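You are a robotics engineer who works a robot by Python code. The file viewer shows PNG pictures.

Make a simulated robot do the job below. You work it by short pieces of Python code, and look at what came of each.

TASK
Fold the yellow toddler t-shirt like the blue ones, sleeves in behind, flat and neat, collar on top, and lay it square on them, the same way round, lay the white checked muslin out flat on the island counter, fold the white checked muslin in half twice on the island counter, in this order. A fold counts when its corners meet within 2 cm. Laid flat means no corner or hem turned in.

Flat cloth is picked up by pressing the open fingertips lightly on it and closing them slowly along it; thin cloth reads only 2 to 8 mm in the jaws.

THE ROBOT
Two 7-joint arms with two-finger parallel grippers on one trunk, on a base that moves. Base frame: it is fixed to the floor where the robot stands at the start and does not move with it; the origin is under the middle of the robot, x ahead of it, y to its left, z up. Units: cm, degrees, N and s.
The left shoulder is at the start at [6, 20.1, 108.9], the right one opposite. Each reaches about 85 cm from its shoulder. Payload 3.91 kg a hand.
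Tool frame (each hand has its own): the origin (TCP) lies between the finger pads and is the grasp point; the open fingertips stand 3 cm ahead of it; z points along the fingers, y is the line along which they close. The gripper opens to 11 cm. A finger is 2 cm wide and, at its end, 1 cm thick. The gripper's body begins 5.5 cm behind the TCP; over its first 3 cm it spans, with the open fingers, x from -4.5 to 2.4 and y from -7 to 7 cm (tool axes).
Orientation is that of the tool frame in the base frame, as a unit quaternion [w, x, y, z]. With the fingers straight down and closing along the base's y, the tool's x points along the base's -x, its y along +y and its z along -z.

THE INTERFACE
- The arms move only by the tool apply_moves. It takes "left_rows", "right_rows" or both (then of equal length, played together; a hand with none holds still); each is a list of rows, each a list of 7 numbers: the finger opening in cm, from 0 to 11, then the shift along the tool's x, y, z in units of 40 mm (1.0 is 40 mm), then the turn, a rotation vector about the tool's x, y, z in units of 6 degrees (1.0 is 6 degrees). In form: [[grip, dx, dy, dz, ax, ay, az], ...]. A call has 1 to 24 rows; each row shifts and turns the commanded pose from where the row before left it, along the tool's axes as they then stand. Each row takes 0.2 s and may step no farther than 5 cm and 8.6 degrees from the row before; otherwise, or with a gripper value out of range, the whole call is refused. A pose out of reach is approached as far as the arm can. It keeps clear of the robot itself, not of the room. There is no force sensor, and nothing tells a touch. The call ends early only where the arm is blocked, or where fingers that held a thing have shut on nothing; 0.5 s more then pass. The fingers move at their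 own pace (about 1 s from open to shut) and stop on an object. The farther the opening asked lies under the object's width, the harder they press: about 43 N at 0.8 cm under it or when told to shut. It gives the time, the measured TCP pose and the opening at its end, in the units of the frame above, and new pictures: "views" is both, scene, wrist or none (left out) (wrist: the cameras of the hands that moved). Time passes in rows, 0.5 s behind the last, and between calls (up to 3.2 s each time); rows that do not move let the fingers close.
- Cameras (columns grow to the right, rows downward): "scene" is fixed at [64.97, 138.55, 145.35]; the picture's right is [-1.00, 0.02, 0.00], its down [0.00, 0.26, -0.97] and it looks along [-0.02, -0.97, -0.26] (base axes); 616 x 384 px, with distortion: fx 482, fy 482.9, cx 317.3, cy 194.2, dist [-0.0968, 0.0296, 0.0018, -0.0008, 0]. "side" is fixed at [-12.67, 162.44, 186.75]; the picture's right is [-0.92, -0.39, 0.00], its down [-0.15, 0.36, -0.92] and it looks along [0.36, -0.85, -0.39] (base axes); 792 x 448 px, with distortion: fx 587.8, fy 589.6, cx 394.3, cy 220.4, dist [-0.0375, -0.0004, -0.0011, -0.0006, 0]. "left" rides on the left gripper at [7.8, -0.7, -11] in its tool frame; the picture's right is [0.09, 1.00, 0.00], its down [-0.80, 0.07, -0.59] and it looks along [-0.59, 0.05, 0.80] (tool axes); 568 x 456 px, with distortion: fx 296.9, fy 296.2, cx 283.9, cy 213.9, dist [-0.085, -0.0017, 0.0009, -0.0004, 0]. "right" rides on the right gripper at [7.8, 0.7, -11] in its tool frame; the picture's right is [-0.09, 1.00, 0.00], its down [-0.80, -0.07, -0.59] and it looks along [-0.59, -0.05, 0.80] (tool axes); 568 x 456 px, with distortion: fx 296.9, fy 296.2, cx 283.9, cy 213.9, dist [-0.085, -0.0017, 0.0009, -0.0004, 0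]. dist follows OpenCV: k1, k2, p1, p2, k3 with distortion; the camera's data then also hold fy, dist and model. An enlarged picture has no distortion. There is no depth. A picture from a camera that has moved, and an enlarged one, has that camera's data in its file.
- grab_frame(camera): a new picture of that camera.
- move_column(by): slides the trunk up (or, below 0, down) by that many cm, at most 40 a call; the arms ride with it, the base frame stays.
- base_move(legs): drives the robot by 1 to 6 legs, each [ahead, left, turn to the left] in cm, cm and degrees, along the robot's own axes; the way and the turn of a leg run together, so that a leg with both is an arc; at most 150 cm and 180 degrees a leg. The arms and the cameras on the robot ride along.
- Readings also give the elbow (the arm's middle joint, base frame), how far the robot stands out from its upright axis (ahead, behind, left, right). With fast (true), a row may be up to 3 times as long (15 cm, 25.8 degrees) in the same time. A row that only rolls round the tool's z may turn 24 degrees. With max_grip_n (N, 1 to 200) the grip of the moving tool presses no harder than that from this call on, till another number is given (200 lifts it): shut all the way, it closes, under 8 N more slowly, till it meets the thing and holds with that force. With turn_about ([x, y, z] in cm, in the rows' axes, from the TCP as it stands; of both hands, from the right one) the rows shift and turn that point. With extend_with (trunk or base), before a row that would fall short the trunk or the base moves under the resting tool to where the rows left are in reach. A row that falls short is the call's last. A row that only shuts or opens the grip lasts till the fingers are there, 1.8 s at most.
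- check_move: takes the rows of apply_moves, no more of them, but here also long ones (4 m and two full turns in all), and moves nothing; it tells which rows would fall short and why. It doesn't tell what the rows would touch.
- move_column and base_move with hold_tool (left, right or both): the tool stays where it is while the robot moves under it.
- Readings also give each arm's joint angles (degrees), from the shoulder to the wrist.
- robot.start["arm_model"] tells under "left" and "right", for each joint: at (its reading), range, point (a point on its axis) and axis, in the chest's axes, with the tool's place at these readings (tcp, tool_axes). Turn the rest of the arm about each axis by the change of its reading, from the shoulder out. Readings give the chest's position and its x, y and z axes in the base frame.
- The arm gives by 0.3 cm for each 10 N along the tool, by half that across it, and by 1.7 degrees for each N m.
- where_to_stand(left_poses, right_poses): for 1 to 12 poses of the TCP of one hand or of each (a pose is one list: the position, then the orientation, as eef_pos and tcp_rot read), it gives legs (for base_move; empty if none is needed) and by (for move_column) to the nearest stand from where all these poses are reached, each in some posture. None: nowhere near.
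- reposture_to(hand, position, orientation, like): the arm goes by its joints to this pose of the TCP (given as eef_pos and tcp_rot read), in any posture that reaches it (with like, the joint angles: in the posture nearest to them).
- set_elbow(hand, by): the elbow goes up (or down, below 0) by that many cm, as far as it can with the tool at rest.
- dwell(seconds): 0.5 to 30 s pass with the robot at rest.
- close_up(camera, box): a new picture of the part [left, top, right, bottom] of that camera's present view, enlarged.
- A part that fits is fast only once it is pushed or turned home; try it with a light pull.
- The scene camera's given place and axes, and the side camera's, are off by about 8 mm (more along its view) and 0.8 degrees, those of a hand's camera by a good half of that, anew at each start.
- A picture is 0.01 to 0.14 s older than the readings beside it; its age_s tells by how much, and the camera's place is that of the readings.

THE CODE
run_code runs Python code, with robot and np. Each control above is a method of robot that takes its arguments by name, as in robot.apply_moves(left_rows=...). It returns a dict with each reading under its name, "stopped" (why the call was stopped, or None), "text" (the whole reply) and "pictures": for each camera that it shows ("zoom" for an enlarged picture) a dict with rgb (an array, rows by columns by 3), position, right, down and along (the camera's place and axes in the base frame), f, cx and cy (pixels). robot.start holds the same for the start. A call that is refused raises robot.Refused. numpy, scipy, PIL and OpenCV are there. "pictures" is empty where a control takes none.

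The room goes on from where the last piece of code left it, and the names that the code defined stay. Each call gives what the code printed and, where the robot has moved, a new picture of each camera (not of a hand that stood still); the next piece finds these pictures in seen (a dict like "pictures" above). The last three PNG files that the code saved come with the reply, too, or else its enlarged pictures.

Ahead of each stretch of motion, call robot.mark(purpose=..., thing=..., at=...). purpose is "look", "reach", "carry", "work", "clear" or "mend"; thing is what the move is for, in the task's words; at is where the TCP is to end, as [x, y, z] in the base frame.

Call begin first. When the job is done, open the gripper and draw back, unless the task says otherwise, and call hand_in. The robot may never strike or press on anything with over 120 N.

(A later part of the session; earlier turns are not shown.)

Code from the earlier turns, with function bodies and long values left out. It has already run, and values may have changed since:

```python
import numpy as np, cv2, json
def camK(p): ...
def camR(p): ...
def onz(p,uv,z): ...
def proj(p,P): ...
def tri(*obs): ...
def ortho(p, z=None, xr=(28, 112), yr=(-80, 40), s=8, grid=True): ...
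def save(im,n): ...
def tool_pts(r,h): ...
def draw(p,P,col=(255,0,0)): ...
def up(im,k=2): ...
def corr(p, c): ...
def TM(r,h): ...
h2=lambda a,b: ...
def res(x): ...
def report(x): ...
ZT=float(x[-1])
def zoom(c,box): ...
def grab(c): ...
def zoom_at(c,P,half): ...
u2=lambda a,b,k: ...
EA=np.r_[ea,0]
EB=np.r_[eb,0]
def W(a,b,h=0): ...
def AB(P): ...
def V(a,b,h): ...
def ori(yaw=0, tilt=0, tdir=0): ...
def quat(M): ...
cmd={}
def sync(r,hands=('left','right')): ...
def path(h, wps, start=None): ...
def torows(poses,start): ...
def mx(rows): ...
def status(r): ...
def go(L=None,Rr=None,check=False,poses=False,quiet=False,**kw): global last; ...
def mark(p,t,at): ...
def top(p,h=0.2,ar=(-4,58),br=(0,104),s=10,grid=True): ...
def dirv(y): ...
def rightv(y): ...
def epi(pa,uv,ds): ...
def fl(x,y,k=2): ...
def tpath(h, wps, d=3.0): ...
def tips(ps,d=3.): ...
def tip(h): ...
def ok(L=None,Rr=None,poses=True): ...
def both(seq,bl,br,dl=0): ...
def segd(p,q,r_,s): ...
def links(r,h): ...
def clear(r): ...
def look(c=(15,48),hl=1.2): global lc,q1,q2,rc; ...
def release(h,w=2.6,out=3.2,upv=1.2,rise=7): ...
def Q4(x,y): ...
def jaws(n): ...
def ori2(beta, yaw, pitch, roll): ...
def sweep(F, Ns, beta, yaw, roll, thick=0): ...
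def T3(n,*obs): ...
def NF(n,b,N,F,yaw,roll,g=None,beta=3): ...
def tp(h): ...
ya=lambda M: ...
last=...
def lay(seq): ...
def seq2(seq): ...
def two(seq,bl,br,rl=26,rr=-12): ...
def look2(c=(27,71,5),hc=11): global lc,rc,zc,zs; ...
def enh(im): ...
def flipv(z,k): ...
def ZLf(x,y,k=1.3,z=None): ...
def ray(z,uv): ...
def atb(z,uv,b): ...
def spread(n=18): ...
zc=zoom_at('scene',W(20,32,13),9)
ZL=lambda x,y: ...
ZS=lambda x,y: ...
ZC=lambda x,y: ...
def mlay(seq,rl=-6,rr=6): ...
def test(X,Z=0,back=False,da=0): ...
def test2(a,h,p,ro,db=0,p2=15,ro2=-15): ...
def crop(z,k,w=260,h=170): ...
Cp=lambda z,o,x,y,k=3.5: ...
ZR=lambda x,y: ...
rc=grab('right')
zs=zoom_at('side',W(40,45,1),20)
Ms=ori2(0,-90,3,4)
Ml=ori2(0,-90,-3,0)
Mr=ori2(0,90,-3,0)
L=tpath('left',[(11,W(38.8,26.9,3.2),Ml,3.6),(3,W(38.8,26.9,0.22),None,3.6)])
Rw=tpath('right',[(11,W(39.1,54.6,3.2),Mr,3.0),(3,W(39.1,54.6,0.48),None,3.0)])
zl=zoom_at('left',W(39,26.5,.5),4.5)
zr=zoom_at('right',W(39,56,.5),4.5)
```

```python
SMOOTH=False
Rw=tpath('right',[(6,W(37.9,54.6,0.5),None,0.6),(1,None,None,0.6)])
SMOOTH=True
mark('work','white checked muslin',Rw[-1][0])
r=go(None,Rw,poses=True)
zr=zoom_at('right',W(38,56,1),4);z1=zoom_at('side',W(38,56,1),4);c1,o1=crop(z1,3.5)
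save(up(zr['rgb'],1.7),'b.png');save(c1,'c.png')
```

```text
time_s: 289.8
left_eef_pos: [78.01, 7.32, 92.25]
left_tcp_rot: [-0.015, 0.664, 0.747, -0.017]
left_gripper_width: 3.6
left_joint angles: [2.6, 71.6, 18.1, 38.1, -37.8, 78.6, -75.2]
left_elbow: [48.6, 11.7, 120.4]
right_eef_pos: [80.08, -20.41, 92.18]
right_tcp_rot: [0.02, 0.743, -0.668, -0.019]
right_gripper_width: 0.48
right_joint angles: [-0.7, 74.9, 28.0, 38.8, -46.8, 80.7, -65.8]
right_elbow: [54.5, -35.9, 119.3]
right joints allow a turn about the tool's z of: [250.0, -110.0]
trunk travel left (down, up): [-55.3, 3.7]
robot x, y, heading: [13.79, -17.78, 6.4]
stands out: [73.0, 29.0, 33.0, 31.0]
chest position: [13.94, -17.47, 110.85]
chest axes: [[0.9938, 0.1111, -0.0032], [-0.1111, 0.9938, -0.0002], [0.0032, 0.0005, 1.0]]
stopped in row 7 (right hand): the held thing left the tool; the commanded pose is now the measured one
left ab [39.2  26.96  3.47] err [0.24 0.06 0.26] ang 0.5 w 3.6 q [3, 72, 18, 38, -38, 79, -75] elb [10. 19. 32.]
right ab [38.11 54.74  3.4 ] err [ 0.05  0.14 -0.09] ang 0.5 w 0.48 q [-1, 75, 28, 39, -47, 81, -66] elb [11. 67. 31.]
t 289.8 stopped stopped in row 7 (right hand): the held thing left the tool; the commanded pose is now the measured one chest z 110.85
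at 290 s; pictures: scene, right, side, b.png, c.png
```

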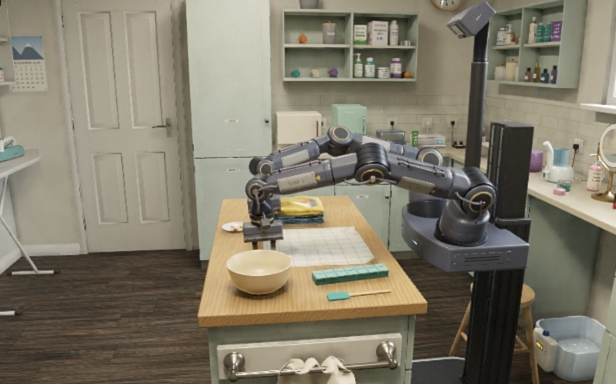

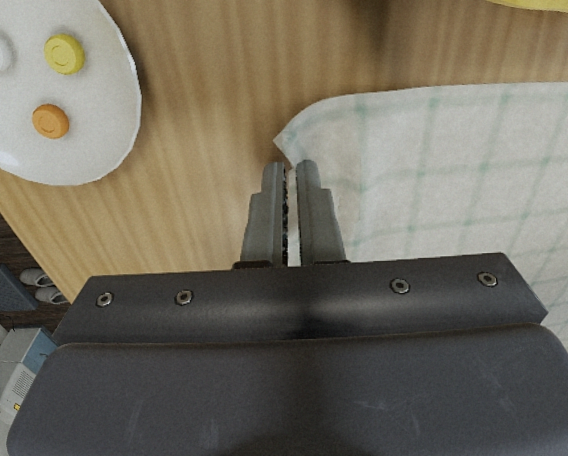

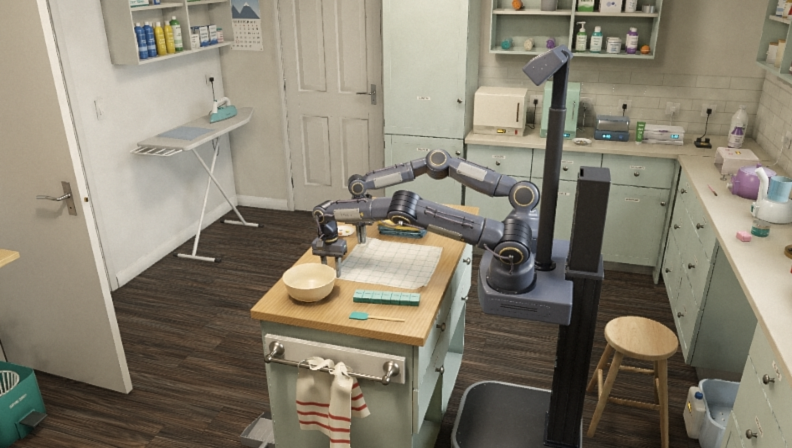

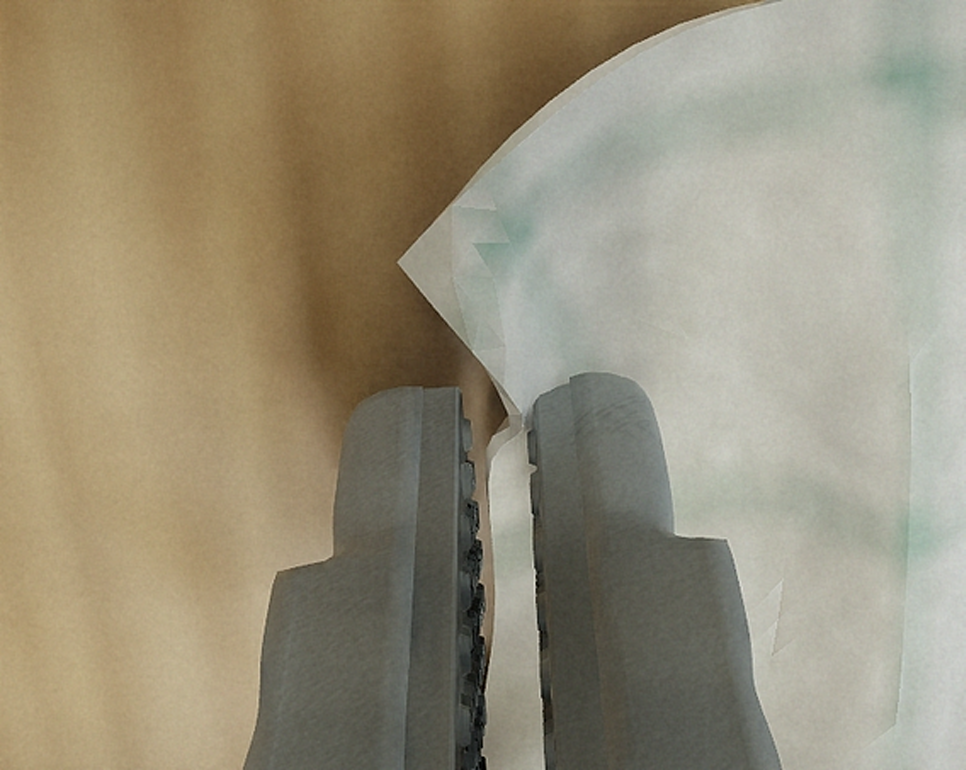

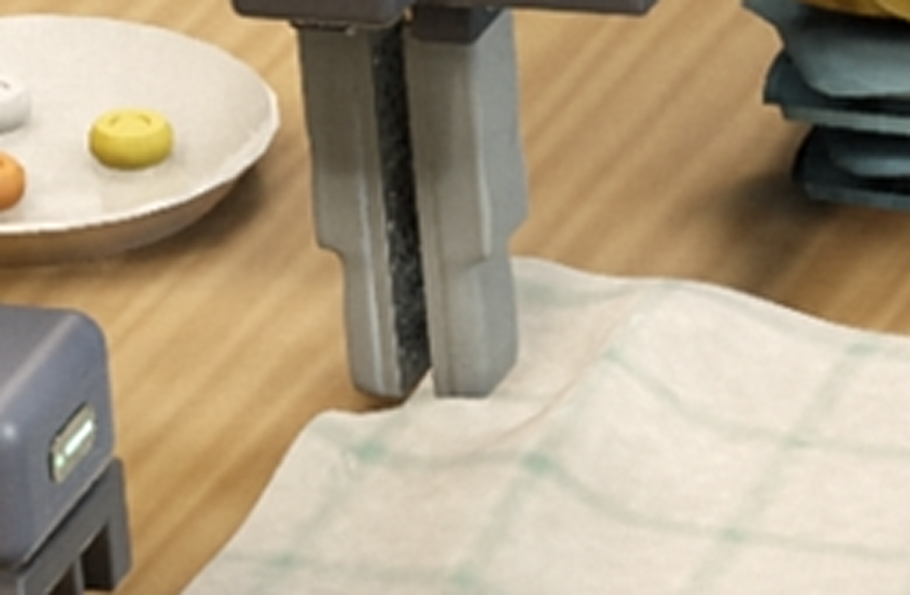

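```python
sync(last);print(cmd['right'][2],cmd['left'][2],tip('right'),AB(cmd['right'][0]),AB(cmd['left'][0]))
z3=zoom_at('scene',W(38,57,1),4);c3,o3=crop(z3,3.5);save(c3,'a.png')
for h in (.4,.8,1.2,1.6): print(h,[AB(onz(zr,u2(x,y,1.7),ZT+h))[:2] for x,y in ((398,262),(455,205),(510,235),(515,415),(780,0))])
```

```text
0.6 3.6 [37.94 54.74  0.41] [38.11 54.74  3.4 ] [39.2  26.96  3.47]
0.4 [array([38.61, 57.  ]), array([38.09, 57.43]), array([37.65, 57.12]), array([37.74, 55.46]), array([35.42, 58.76])]
0.8 [array([38.6 , 57.16]), array([38.09, 57.58]), array([37.67, 57.28]), array([37.76, 55.66]), array([35.5 , 58.87])]
1.2 [array([38.59, 57.33]), array([38.1 , 57.73]), array([37.69, 57.44]), array([37.77, 55.87]), array([35.59, 58.98])]
1.6 [array([38.58, 57.49]), array([38.1 , 57.88]), array([37.71, 57.6 ]), array([37.79, 56.08]), array([35.67, 59.09])]
at 290 s; pictures: a.png
```

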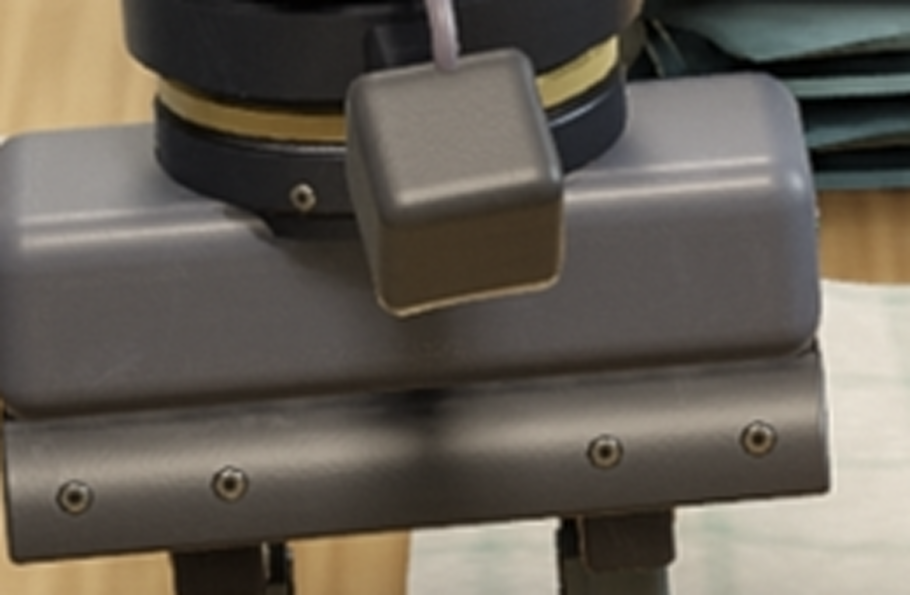

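```python
M0=ori2(0,90,0,0)
Rw=tpath('right',[(2,W(37.9,54.9,2.9),None,0.6),(2,W(37.9,57.0,2.8),M0,0.6)])
mark('mend','white checked muslin',Rw[-1][0])
r=go(None,Rw,poses=True)
zr=zoom_at('right',W(38,57,1),4);z1=zoom_at('side',W(38,56,1),4);c1,o1=crop(z1,3.5)
save(up(zr['rgb'],1.7),'b.png');save(c1,'c.png')
```

```text
left ab [39.19 26.97  3.48] err [-0.01  0.01  0.01] ang 0.2 w 3.6 q [3, 72, 18, 38, -38, 79, -75] elb [10. 19. 32.]
right ab [37.78 57.04  5.84] err [-0.12  0.04  0.04] ang 0.4 w 0.48 q [2, 68, 28, 47, -47, 77, -65] elb [10. 70. 33.]
t 291.7 stopped None chest z 110.86
at 292 s; pictures: scene, right, side, b.png, c.png
```

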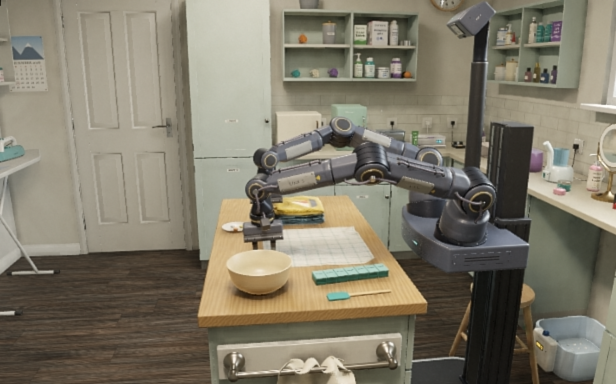

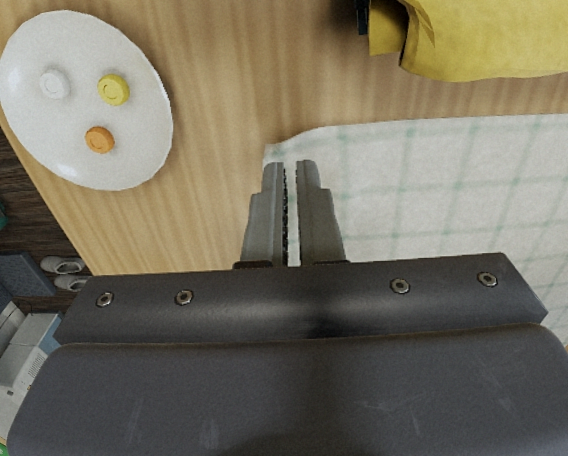

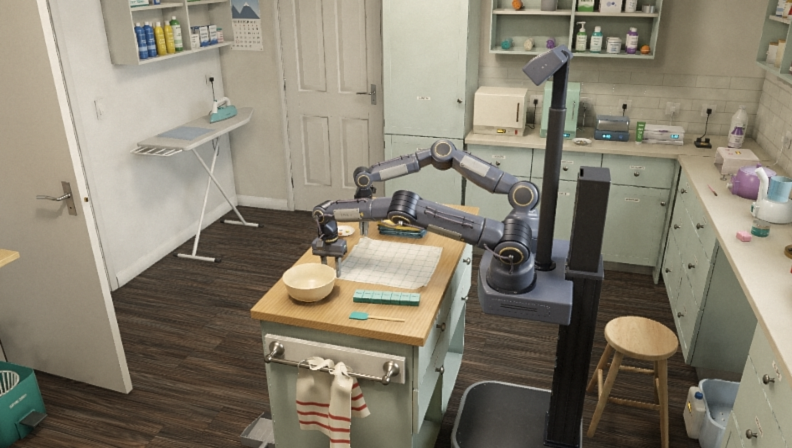

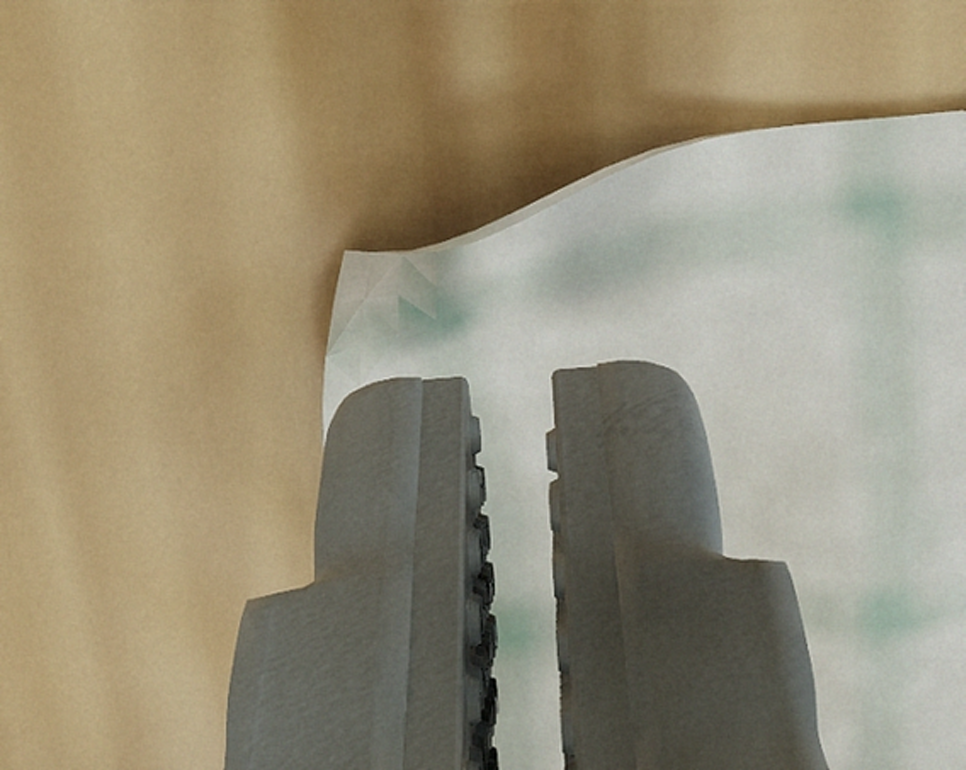

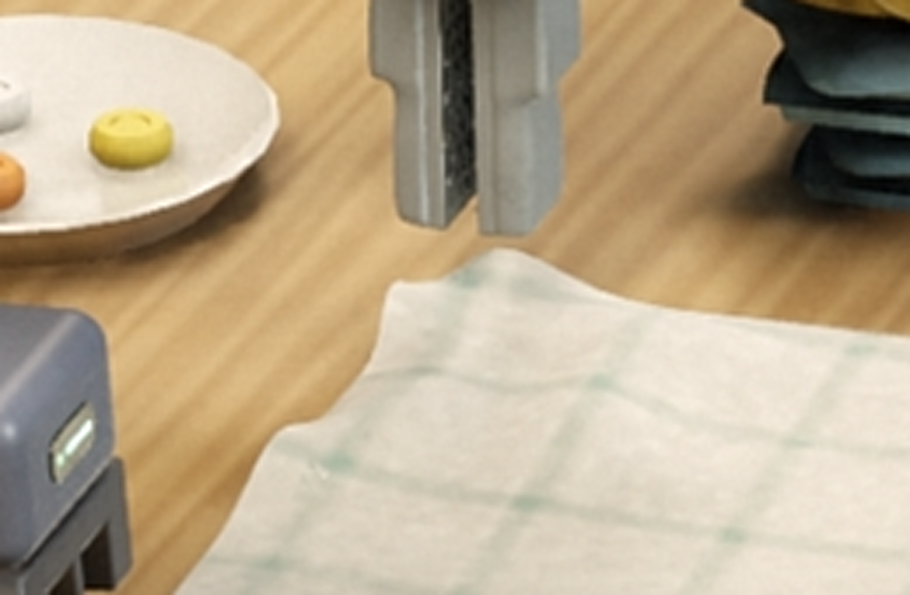

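```python
print([AB(onz(zr,u2(x,y,1.7),ZT+h)) for x,y,h in ((345,250,.5),(435,315,1.1),(450,240,1.3))])
Rw=tpath('right',[(2,W(38.3,57.6,1.0),M0,0.6),(1,W(38.4,57.7,0.3),None,0.6),(1,None,None,0.6),(2,W(38.5,57.6,2.5),None,0.6),(3,W(38.5,56.4,5),Mr,3.6)])
L=tpath('left',[(4,None,None,3.6),(5,W(38.7,27.0,5),None,3.6)])
mark('work','white checked muslin',Rw[2][0])
r=go(L,Rw,poses=True)
r=robot.dwell(seconds=1.5)
look2((22,42,1),24)
zl=zoom_at('left',W(38,27,.5),6);zr=zoom_at('right',W(38,56,.5),6)
save(np.hstack([up(zl['rgb'],1.3),up(zr['rgb'],1.3)]),'b.png')
save(np.hstack([top(zs,.45,(2,46),(18,64),15),top(zc,.45,(2,46),(18,64),15)]),'c.png')
```

```text
[array([39.08, 58.15,  0.5 ]), array([38.36, 57.79,  1.1 ]), array([38.16, 58.5 ,  1.3 ])]
left ab [38.77 27.04  8.02] err [-0.07  0.04  0.02] ang 0.2 w 3.6 q [1, 67, 18, 39, -37, 82, -75] elb [10. 19. 34.]
right ab [38.53 56.37  7.96] err [-0.12 -0.03 -0.03] ang 0.5 w 3.57 q [-1, 71, 28, 37, -45, 85, -69] elb [10. 68. 33.]
t 294.0 stopped None chest z 110.85
at 295 s; pictures: scene, right, left, side, a.png, b.png, c.png
```

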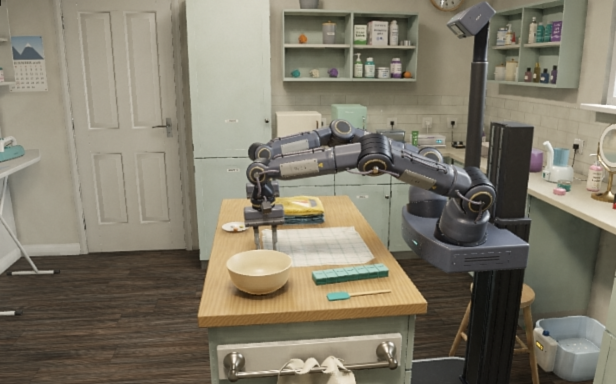

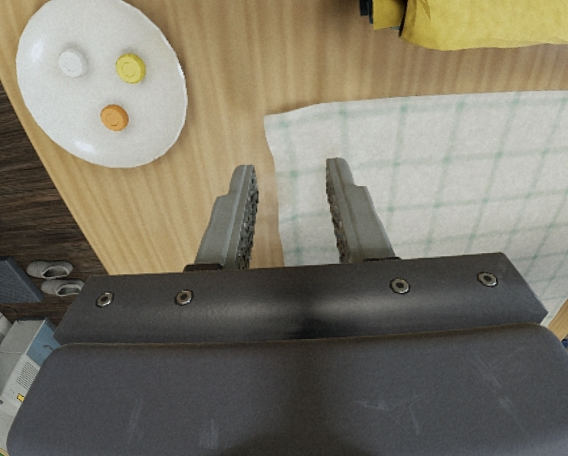

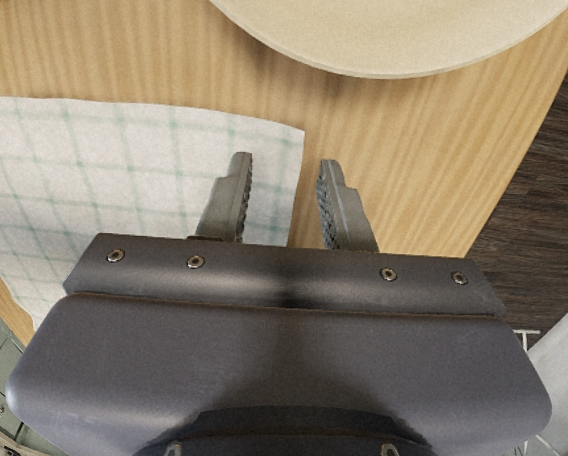

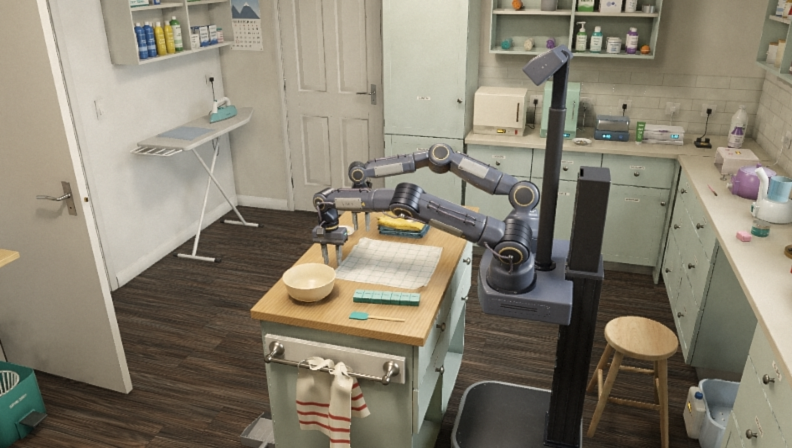

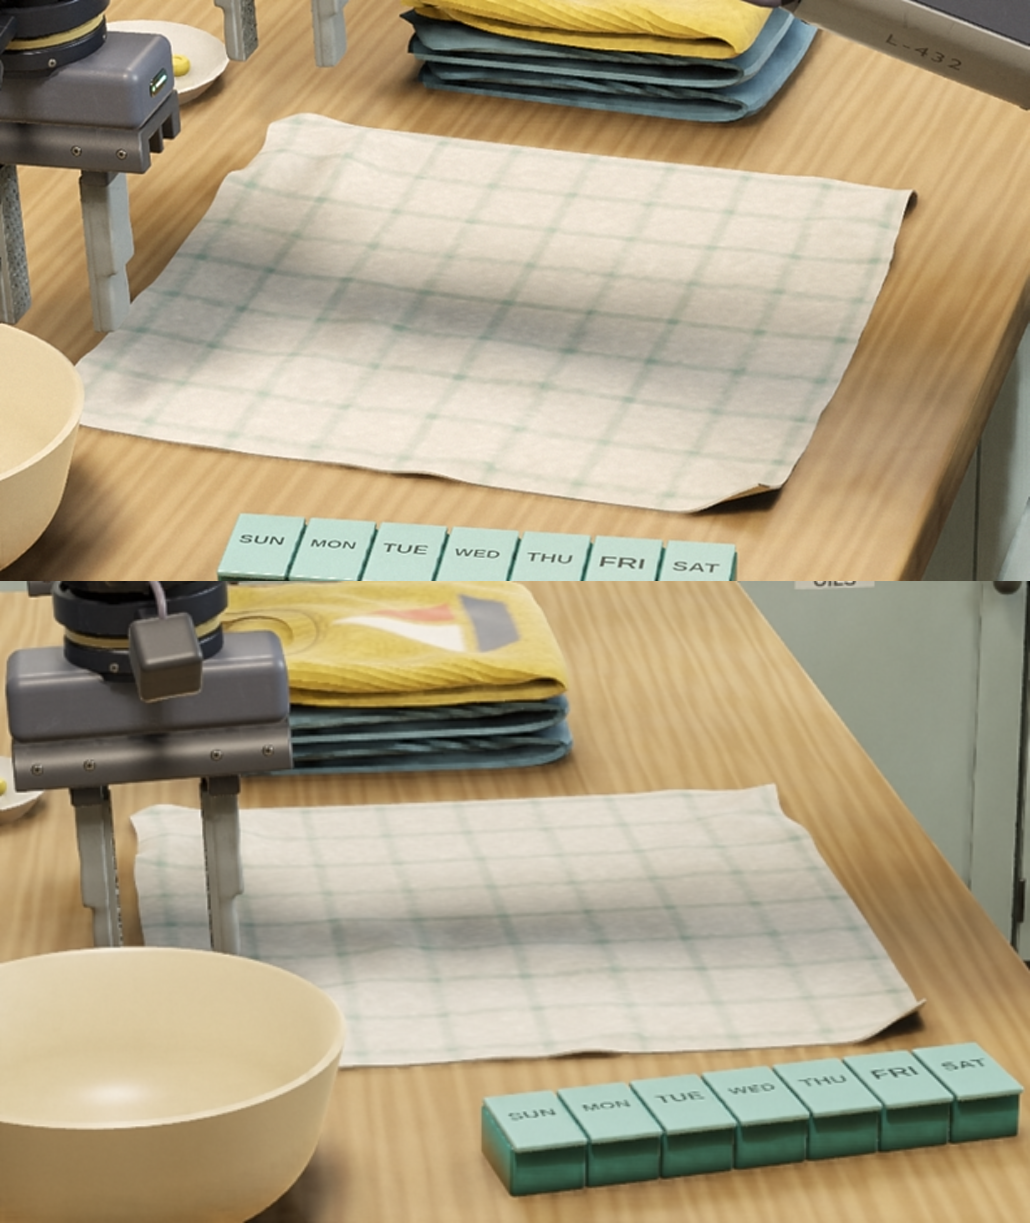

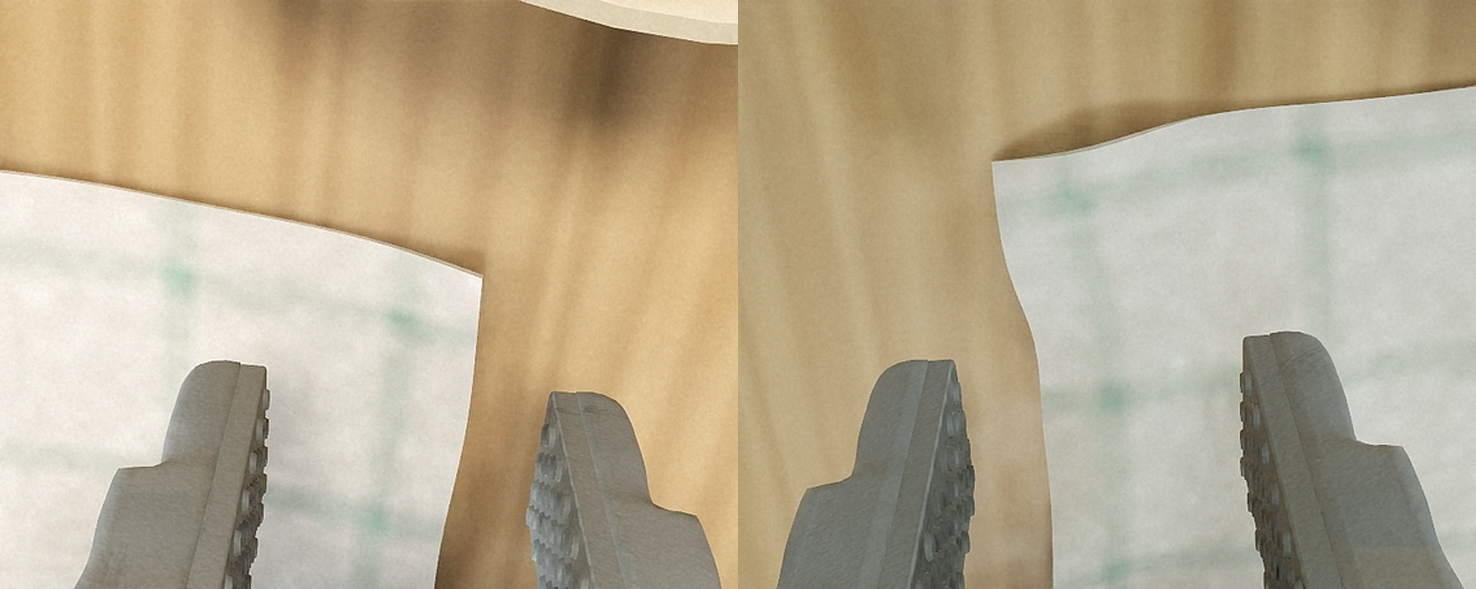

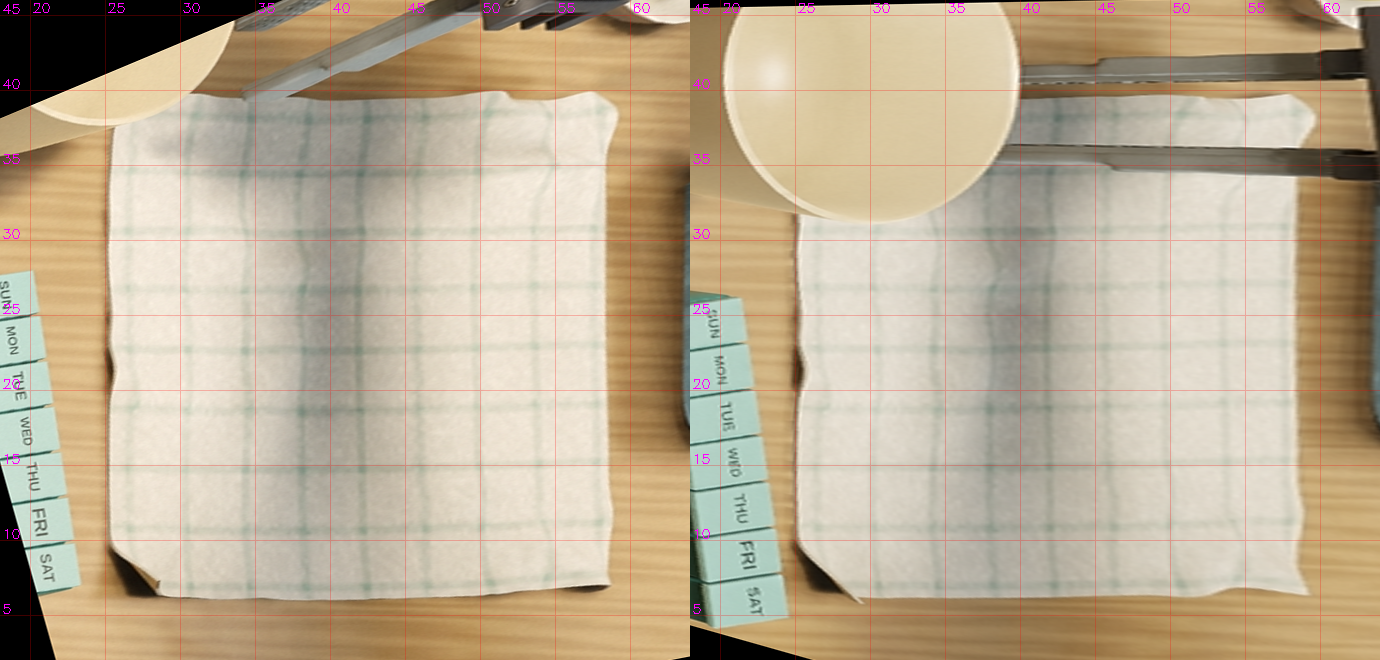

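```python
zS1=zoom_at('side',W(8,27,1),4);zS2=zoom_at('scene',W(8,27,1),4);zP1=zoom_at('side',W(7,57,1),4);zP2=zoom_at('scene',W(7,57,1),4)
cs=[crop(z,3,200,130) for z in (zS1,zS2,zP1,zP2)]
save(np.vstack([np.hstack([cs[0][0],cs[1][0]]),np.hstack([cs[2][0],cs[3][0]])]),'a.png')
print('R',AB(onz(zl,u2(483,276,1.3),ZT+.8)),AB(onz(zl,u2(460,480,1.3),ZT+.55)),'Q',AB(onz(zr,u2(991-738,161,1.3),ZT+.45)),AB(onz(zr,u2(1030-738,330,1.3),ZT+.45)))
```

```text
R [39.71 26.22  0.8 ] [39.84 30.1   0.55] Q [39.63 58.51  0.45] [39.34 55.66  0.45]
at 295 s; pictures: a.png
```

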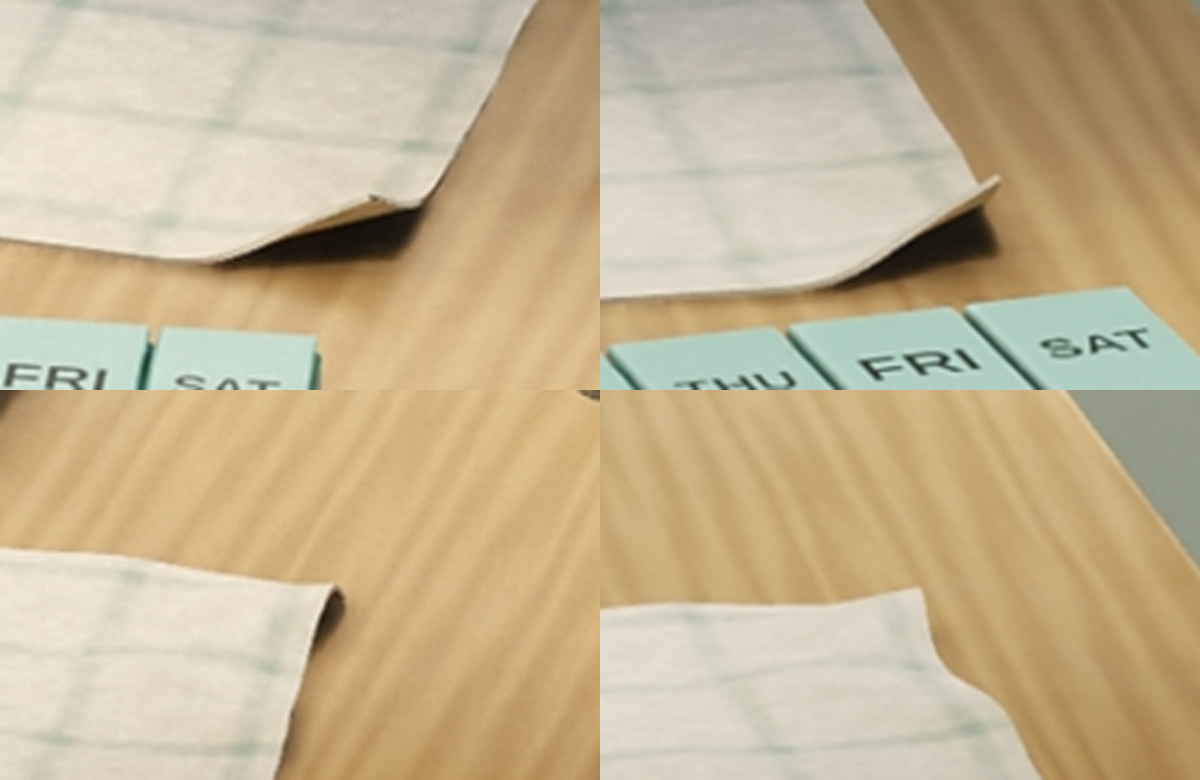

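```python
T3('S',Cp(zS1,cs[0][1],373,197,3),Cp(zS2,cs[1][1],398,178,3))
T3('P',Cp(zP1,cs[2][1],333,197,3),Cp(zP2,cs[3][1],321,198,3))
```

```text
S [ 6.63 26.2   1.82] [0.03, 0.03]
P [ 6.71 57.28  1.09] [0.0, 0.0]
at 295 s; pictures: none, as the robot has not moved
```

```python
Ml=ori2(0,-90,-1.2,0);Mr=ori2(0,90,-1.2,0)
L=tpath('left',[(2,W(39.05,27.5,1.8),Ml,3.6),(2,W(39.05,27.5,0.2),None,3.6)])
Rw=tpath('right',[(2,W(38.8,56.8,1.8),Mr,3.6),(2,W(38.8,56.8,0.18),None,3.6)])
mark('reach','white checked muslin',Rw[-1][0])
r=go(L,Rw,poses=True)
def pit(h):
    p,M=TM(last,h);return round(float(np.degrees(np.arcsin(M[:,2]@EA))),2),round(float(np.degrees(np.arcsin(M[:,2]@EB))),2)
print(tip('left'),tip('right'),pit('left'),pit('right'))
zl=zoom_at('left',W(39,27,.5),4.5);zr=zoom_at('right',W(39,57,.5),4.5)
save(np.hstack([up(zl['rgb'],1.3),up(zr['rgb'],1.3)]),'b.png')
```

```text
left ab [39.06 27.5   3.43] err [-0.06 -0.    0.23] ang 0.4 w 3.6 q [2, 71, 18, 40, -37, 76, -74] elb [10. 19. 32.]
right ab [38.75 56.73  3.36] err [-0.11 -0.07  0.18] ang 0.3 w 3.6 q [1, 73, 26, 40, -46, 78, -68] elb [11. 68. 31.]
t 296.7 stopped None chest z 110.87
[38.98 27.51  0.43] [38.7  56.74  0.36] (-1.47, 0.24) (-1.07, 0.18)
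at 297 s; pictures: scene, right, left, side, b.png
```

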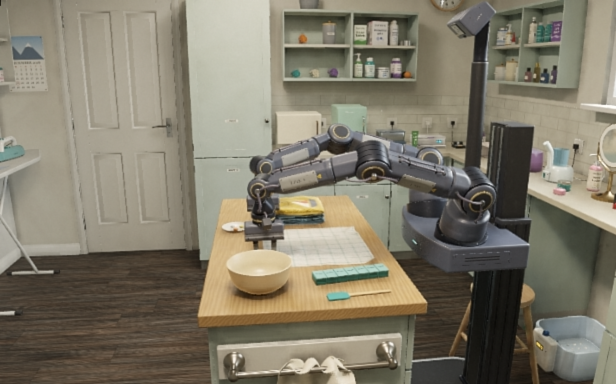

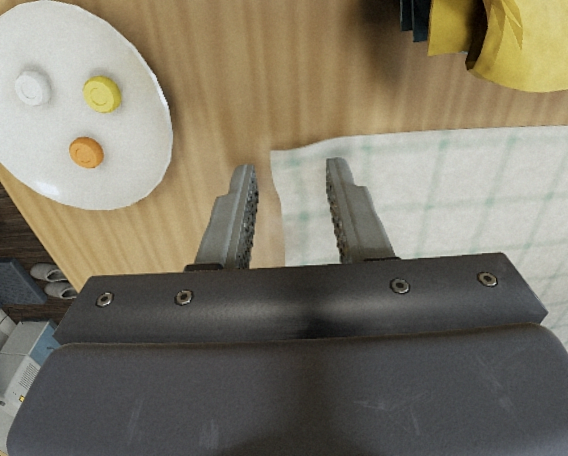

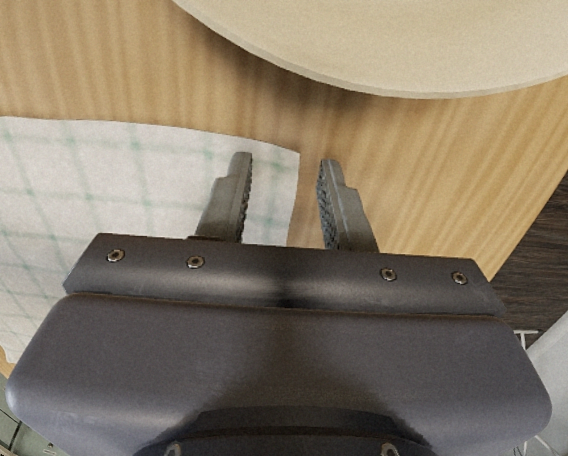

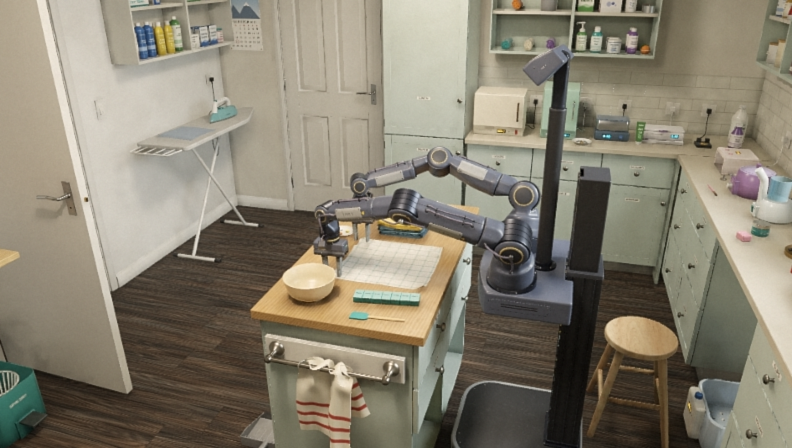

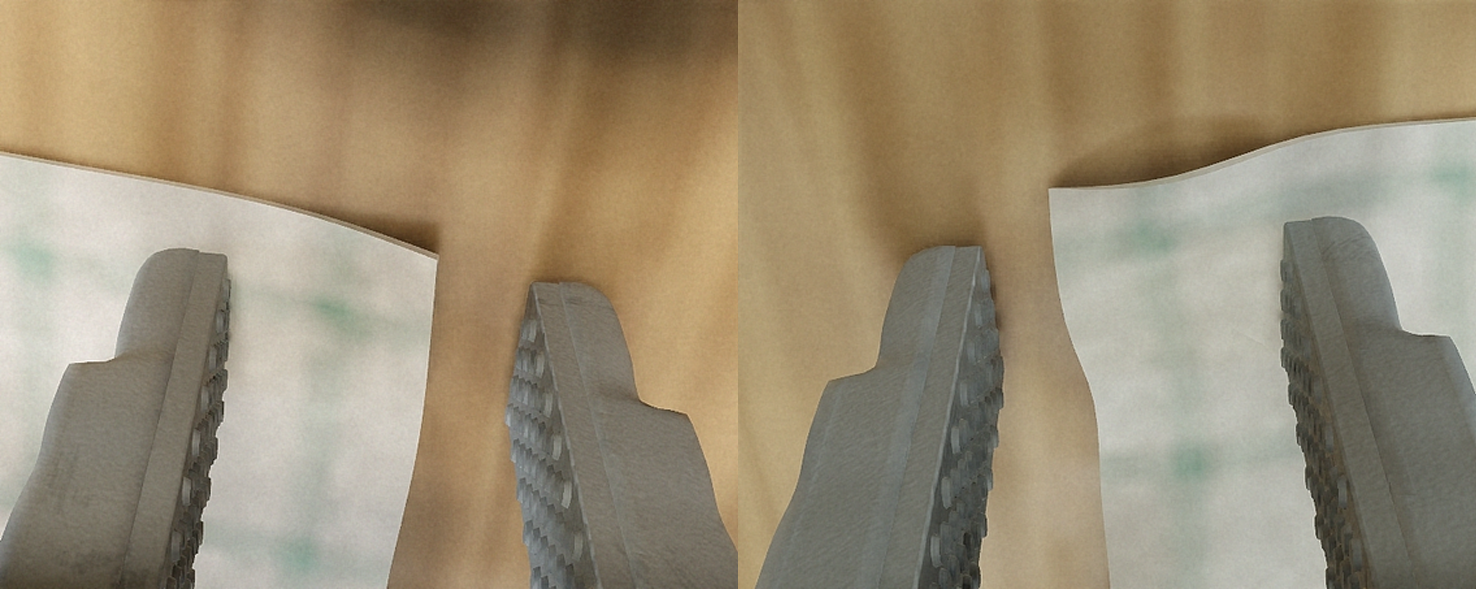

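```python
SMOOTH=False
L=tpath('left',[(1,W(38.85,27.5,0.17),ori2(0,-90,-.3,0),3.2),(7,W(37.35,27.5,0.18),None,0),(2,None,None,0)])
Rw=tpath('right',[(1,W(38.6,56.8,0.14),ori2(0,90,-.8,0),3.2),(7,W(37.1,56.8,0.15),None,0),(2,None,None,0)])
SMOOTH=True
mark('reach','white checked muslin',Rw[-1][0])
r=go(L,Rw,poses=True)
print(tip('left'),tip('right'),pit('left'),pit('right'))
zl=zoom_at('left',W(37.3,27,1),4.5);zr=zoom_at('right',W(37,57,1),4.5)
save(np.hstack([up(zl['rgb'],1.3),up(zr['rgb'],1.3)]),'b.png')
look2((35,42,1),14)
```

```text
left ab [37.42 27.56  3.5 ] err [0.05 0.06 0.32] ang 0.4 w 0.17 q [3, 66, 17, 50, -38, 71, -71] elb [ 9. 18. 34.]
right ab [37.13 56.74  3.4 ] err [-0.01 -0.06  0.25] ang 0.6 w 0.37 q [3, 70, 28, 49, -48, 74, -64] elb [10. 70. 33.]
t 298.8 stopped None chest z 110.84
[37.42 27.57  0.5 ] [37.12 56.72  0.4 ] (-0.01, 0.16) (-0.31, -0.34)
at 299 s; pictures: scene, right, left, side, b.png, a.png
```

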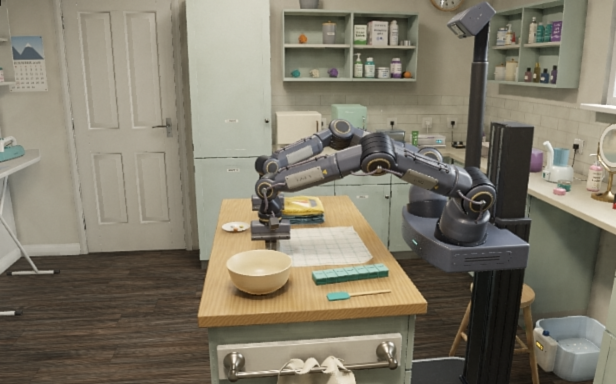

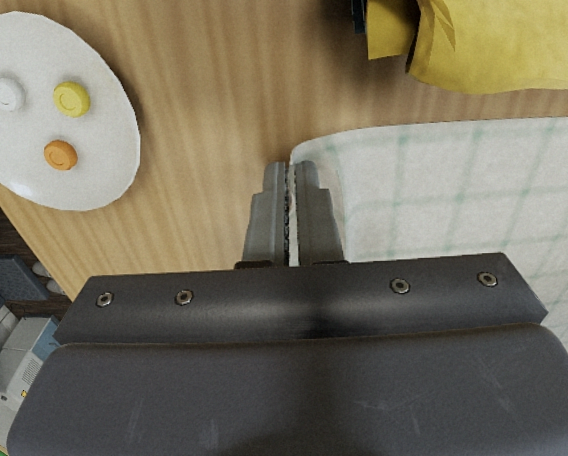

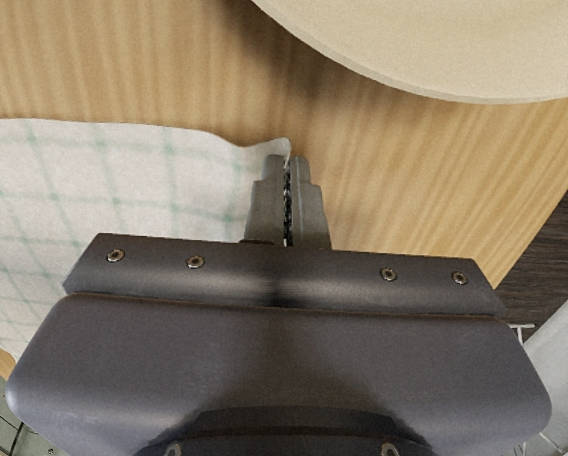

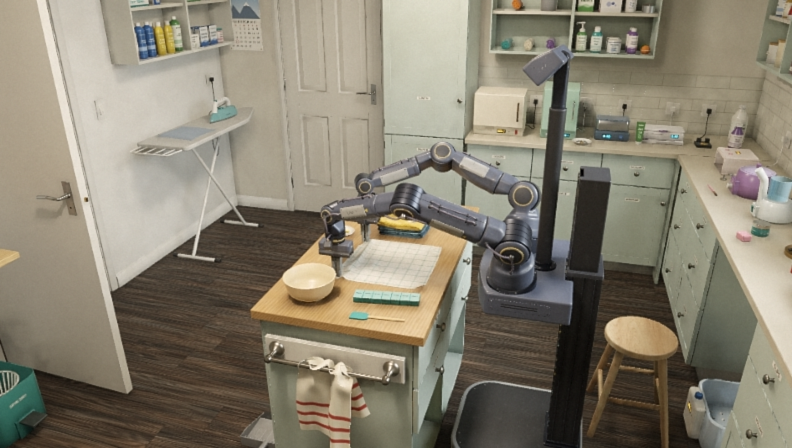

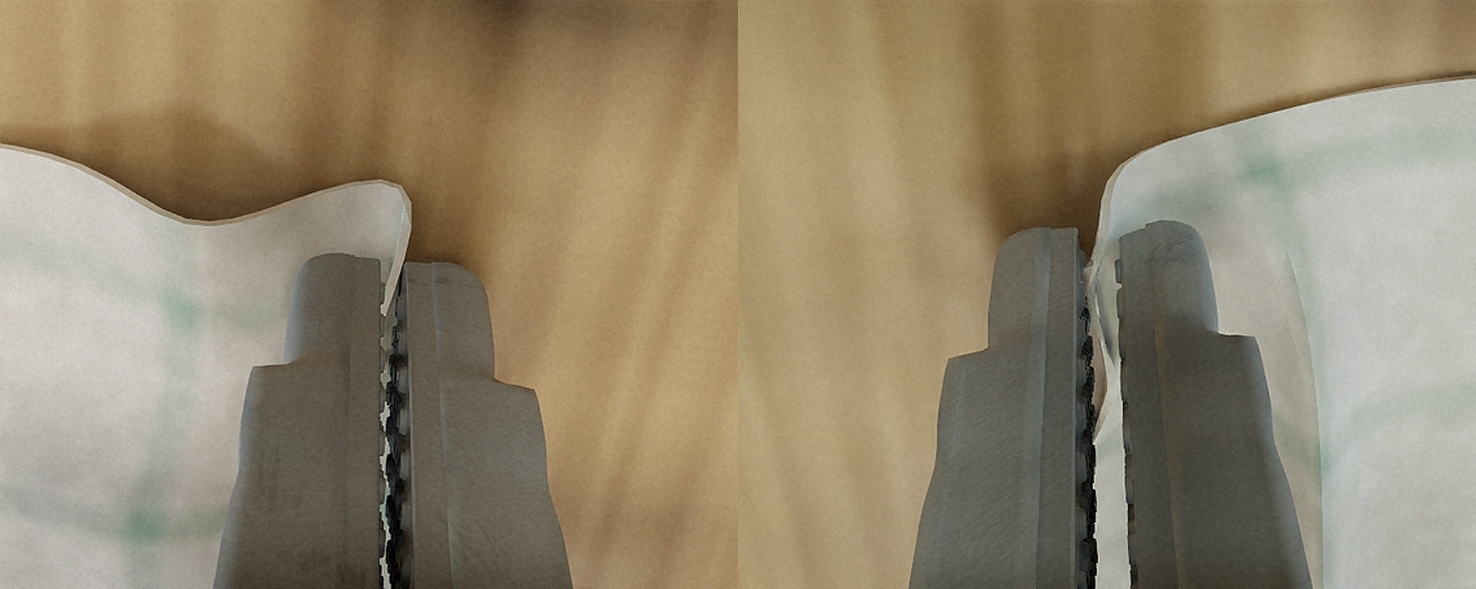

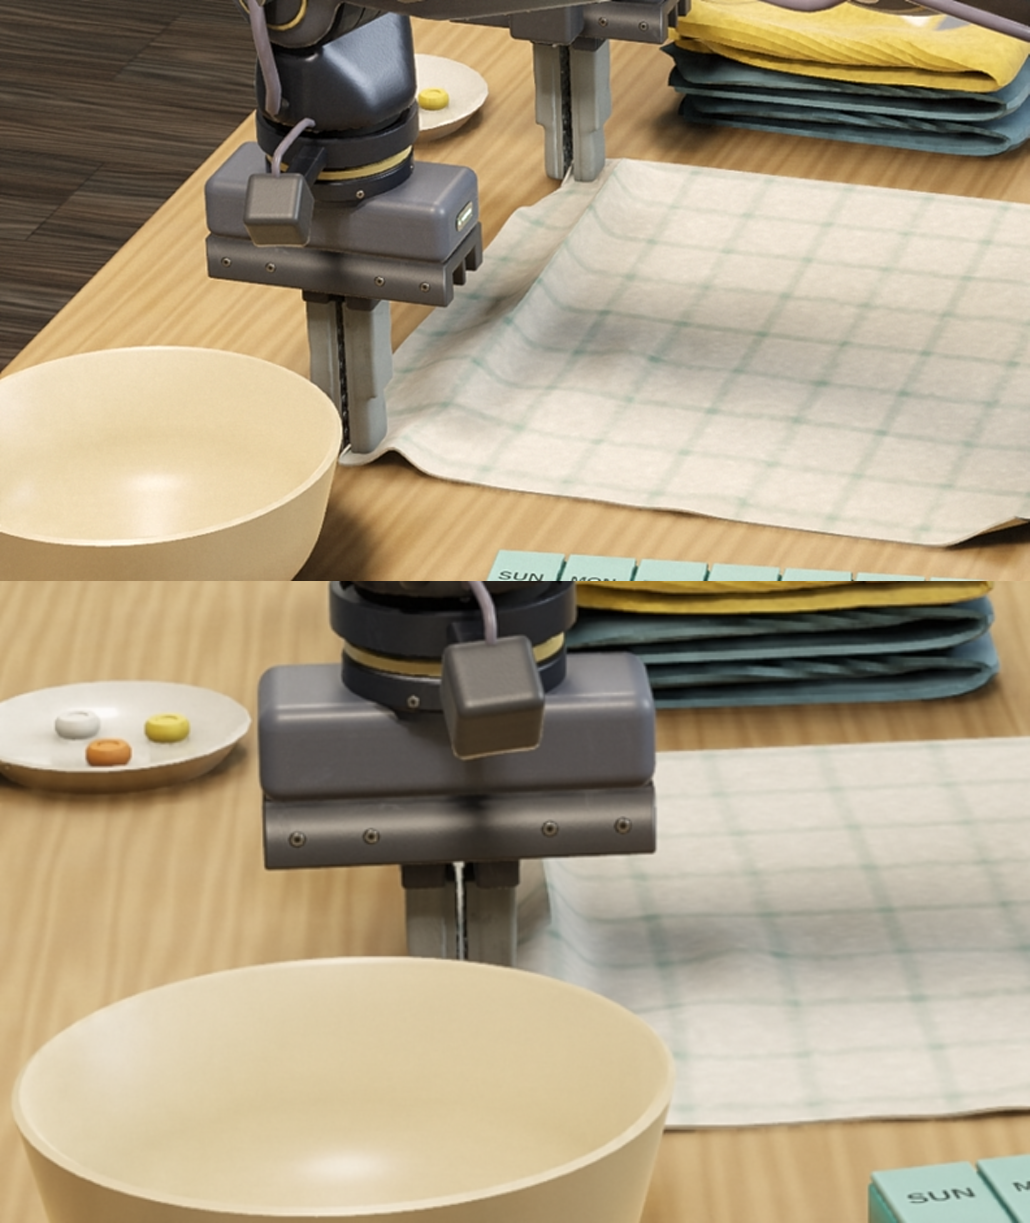

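```python
def f1(seq,bl=27.5,br=56.8):
    L=tpath('left',[(n,W(a,bl,h),ori2(0,-90,p,0),g) for n,a,h,p,g in seq])
    Rw=tpath('right',[(n,W(a,br,h),ori2(0,90,p,0),g) for n,a,h,p,g in seq]);return L,Rw
seq=[(3,36.3,4,0,0),(3,32,8.5,5,0),(3,24,11,13,0),(3,16,9.2,22,0),(3,11.5,5.5,27,0)]
for p in (30,25):
    L,Rw=f1(seq+[(3,8.6,1.5,p,0),(2,5.5,1.0,p-10,3),(3,12,9,5,3),(3,22,6,0,3)]);print(p,ok(L,Rw))
L,Rw=f1(seq)
mark('work','white checked muslin',Rw[-1][0])
r=go(L[:3],Rw[:3],poses=True)
if not r['stopped'] and min(r['left_gripper_width'],r['right_gripper_width'])>.1:
    r=go(L[3:],Rw[3:],poses=True)
look2((16,42,2),20)
zl=zoom_at('left',W(10,27,2),8);zr=zoom_at('right',W(10,57,2),8)
save(np.hstack([up(zl['rgb'],1.3),up(zr['rgb'],1.3)]),'b.png')
```

```text
left 26 rows, max step (4.81, 5.0)
right 26 rows, max step (4.81, 5.0)
every row is in reach
30 True
left 26 rows, max step (4.74, 5.0)
right 26 rows, max step (4.74, 5.0)
every row is in reach
25 True
left ab [36.26 27.55  6.98] err [-0.04  0.05 -0.02] ang 0.3 w 0.14 q [3, 61, 18, 54, -37, 73, -70] elb [ 8. 17. 37.]
right ab [36.25 56.78  7.02] err [-0.05 -0.02  0.02] ang 0.3 w 0.2 q [2, 65, 28, 52, -46, 76, -63] elb [ 9. 71. 35.]
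t 300.0 stopped None chest z 110.84
left ab [10.12 27.49  8.13] err [-0.02 -0.01 -0.04] ang 0.3 w 0.14 q [-7, 19, 5, 139, -96, 24, 8] elb [-11.  15.  53.]
right ab [10.08 56.83  8.07] err [-0.06  0.03 -0.1 ] ang 0.3 w 0.2 q [-4, 25, 20, 137, -95, 35, 14] elb [-7. 74. 51.]
t 303.0 stopped None chest z 110.89
at 303 s; pictures: scene, right, left, side, a.png, b.png
```

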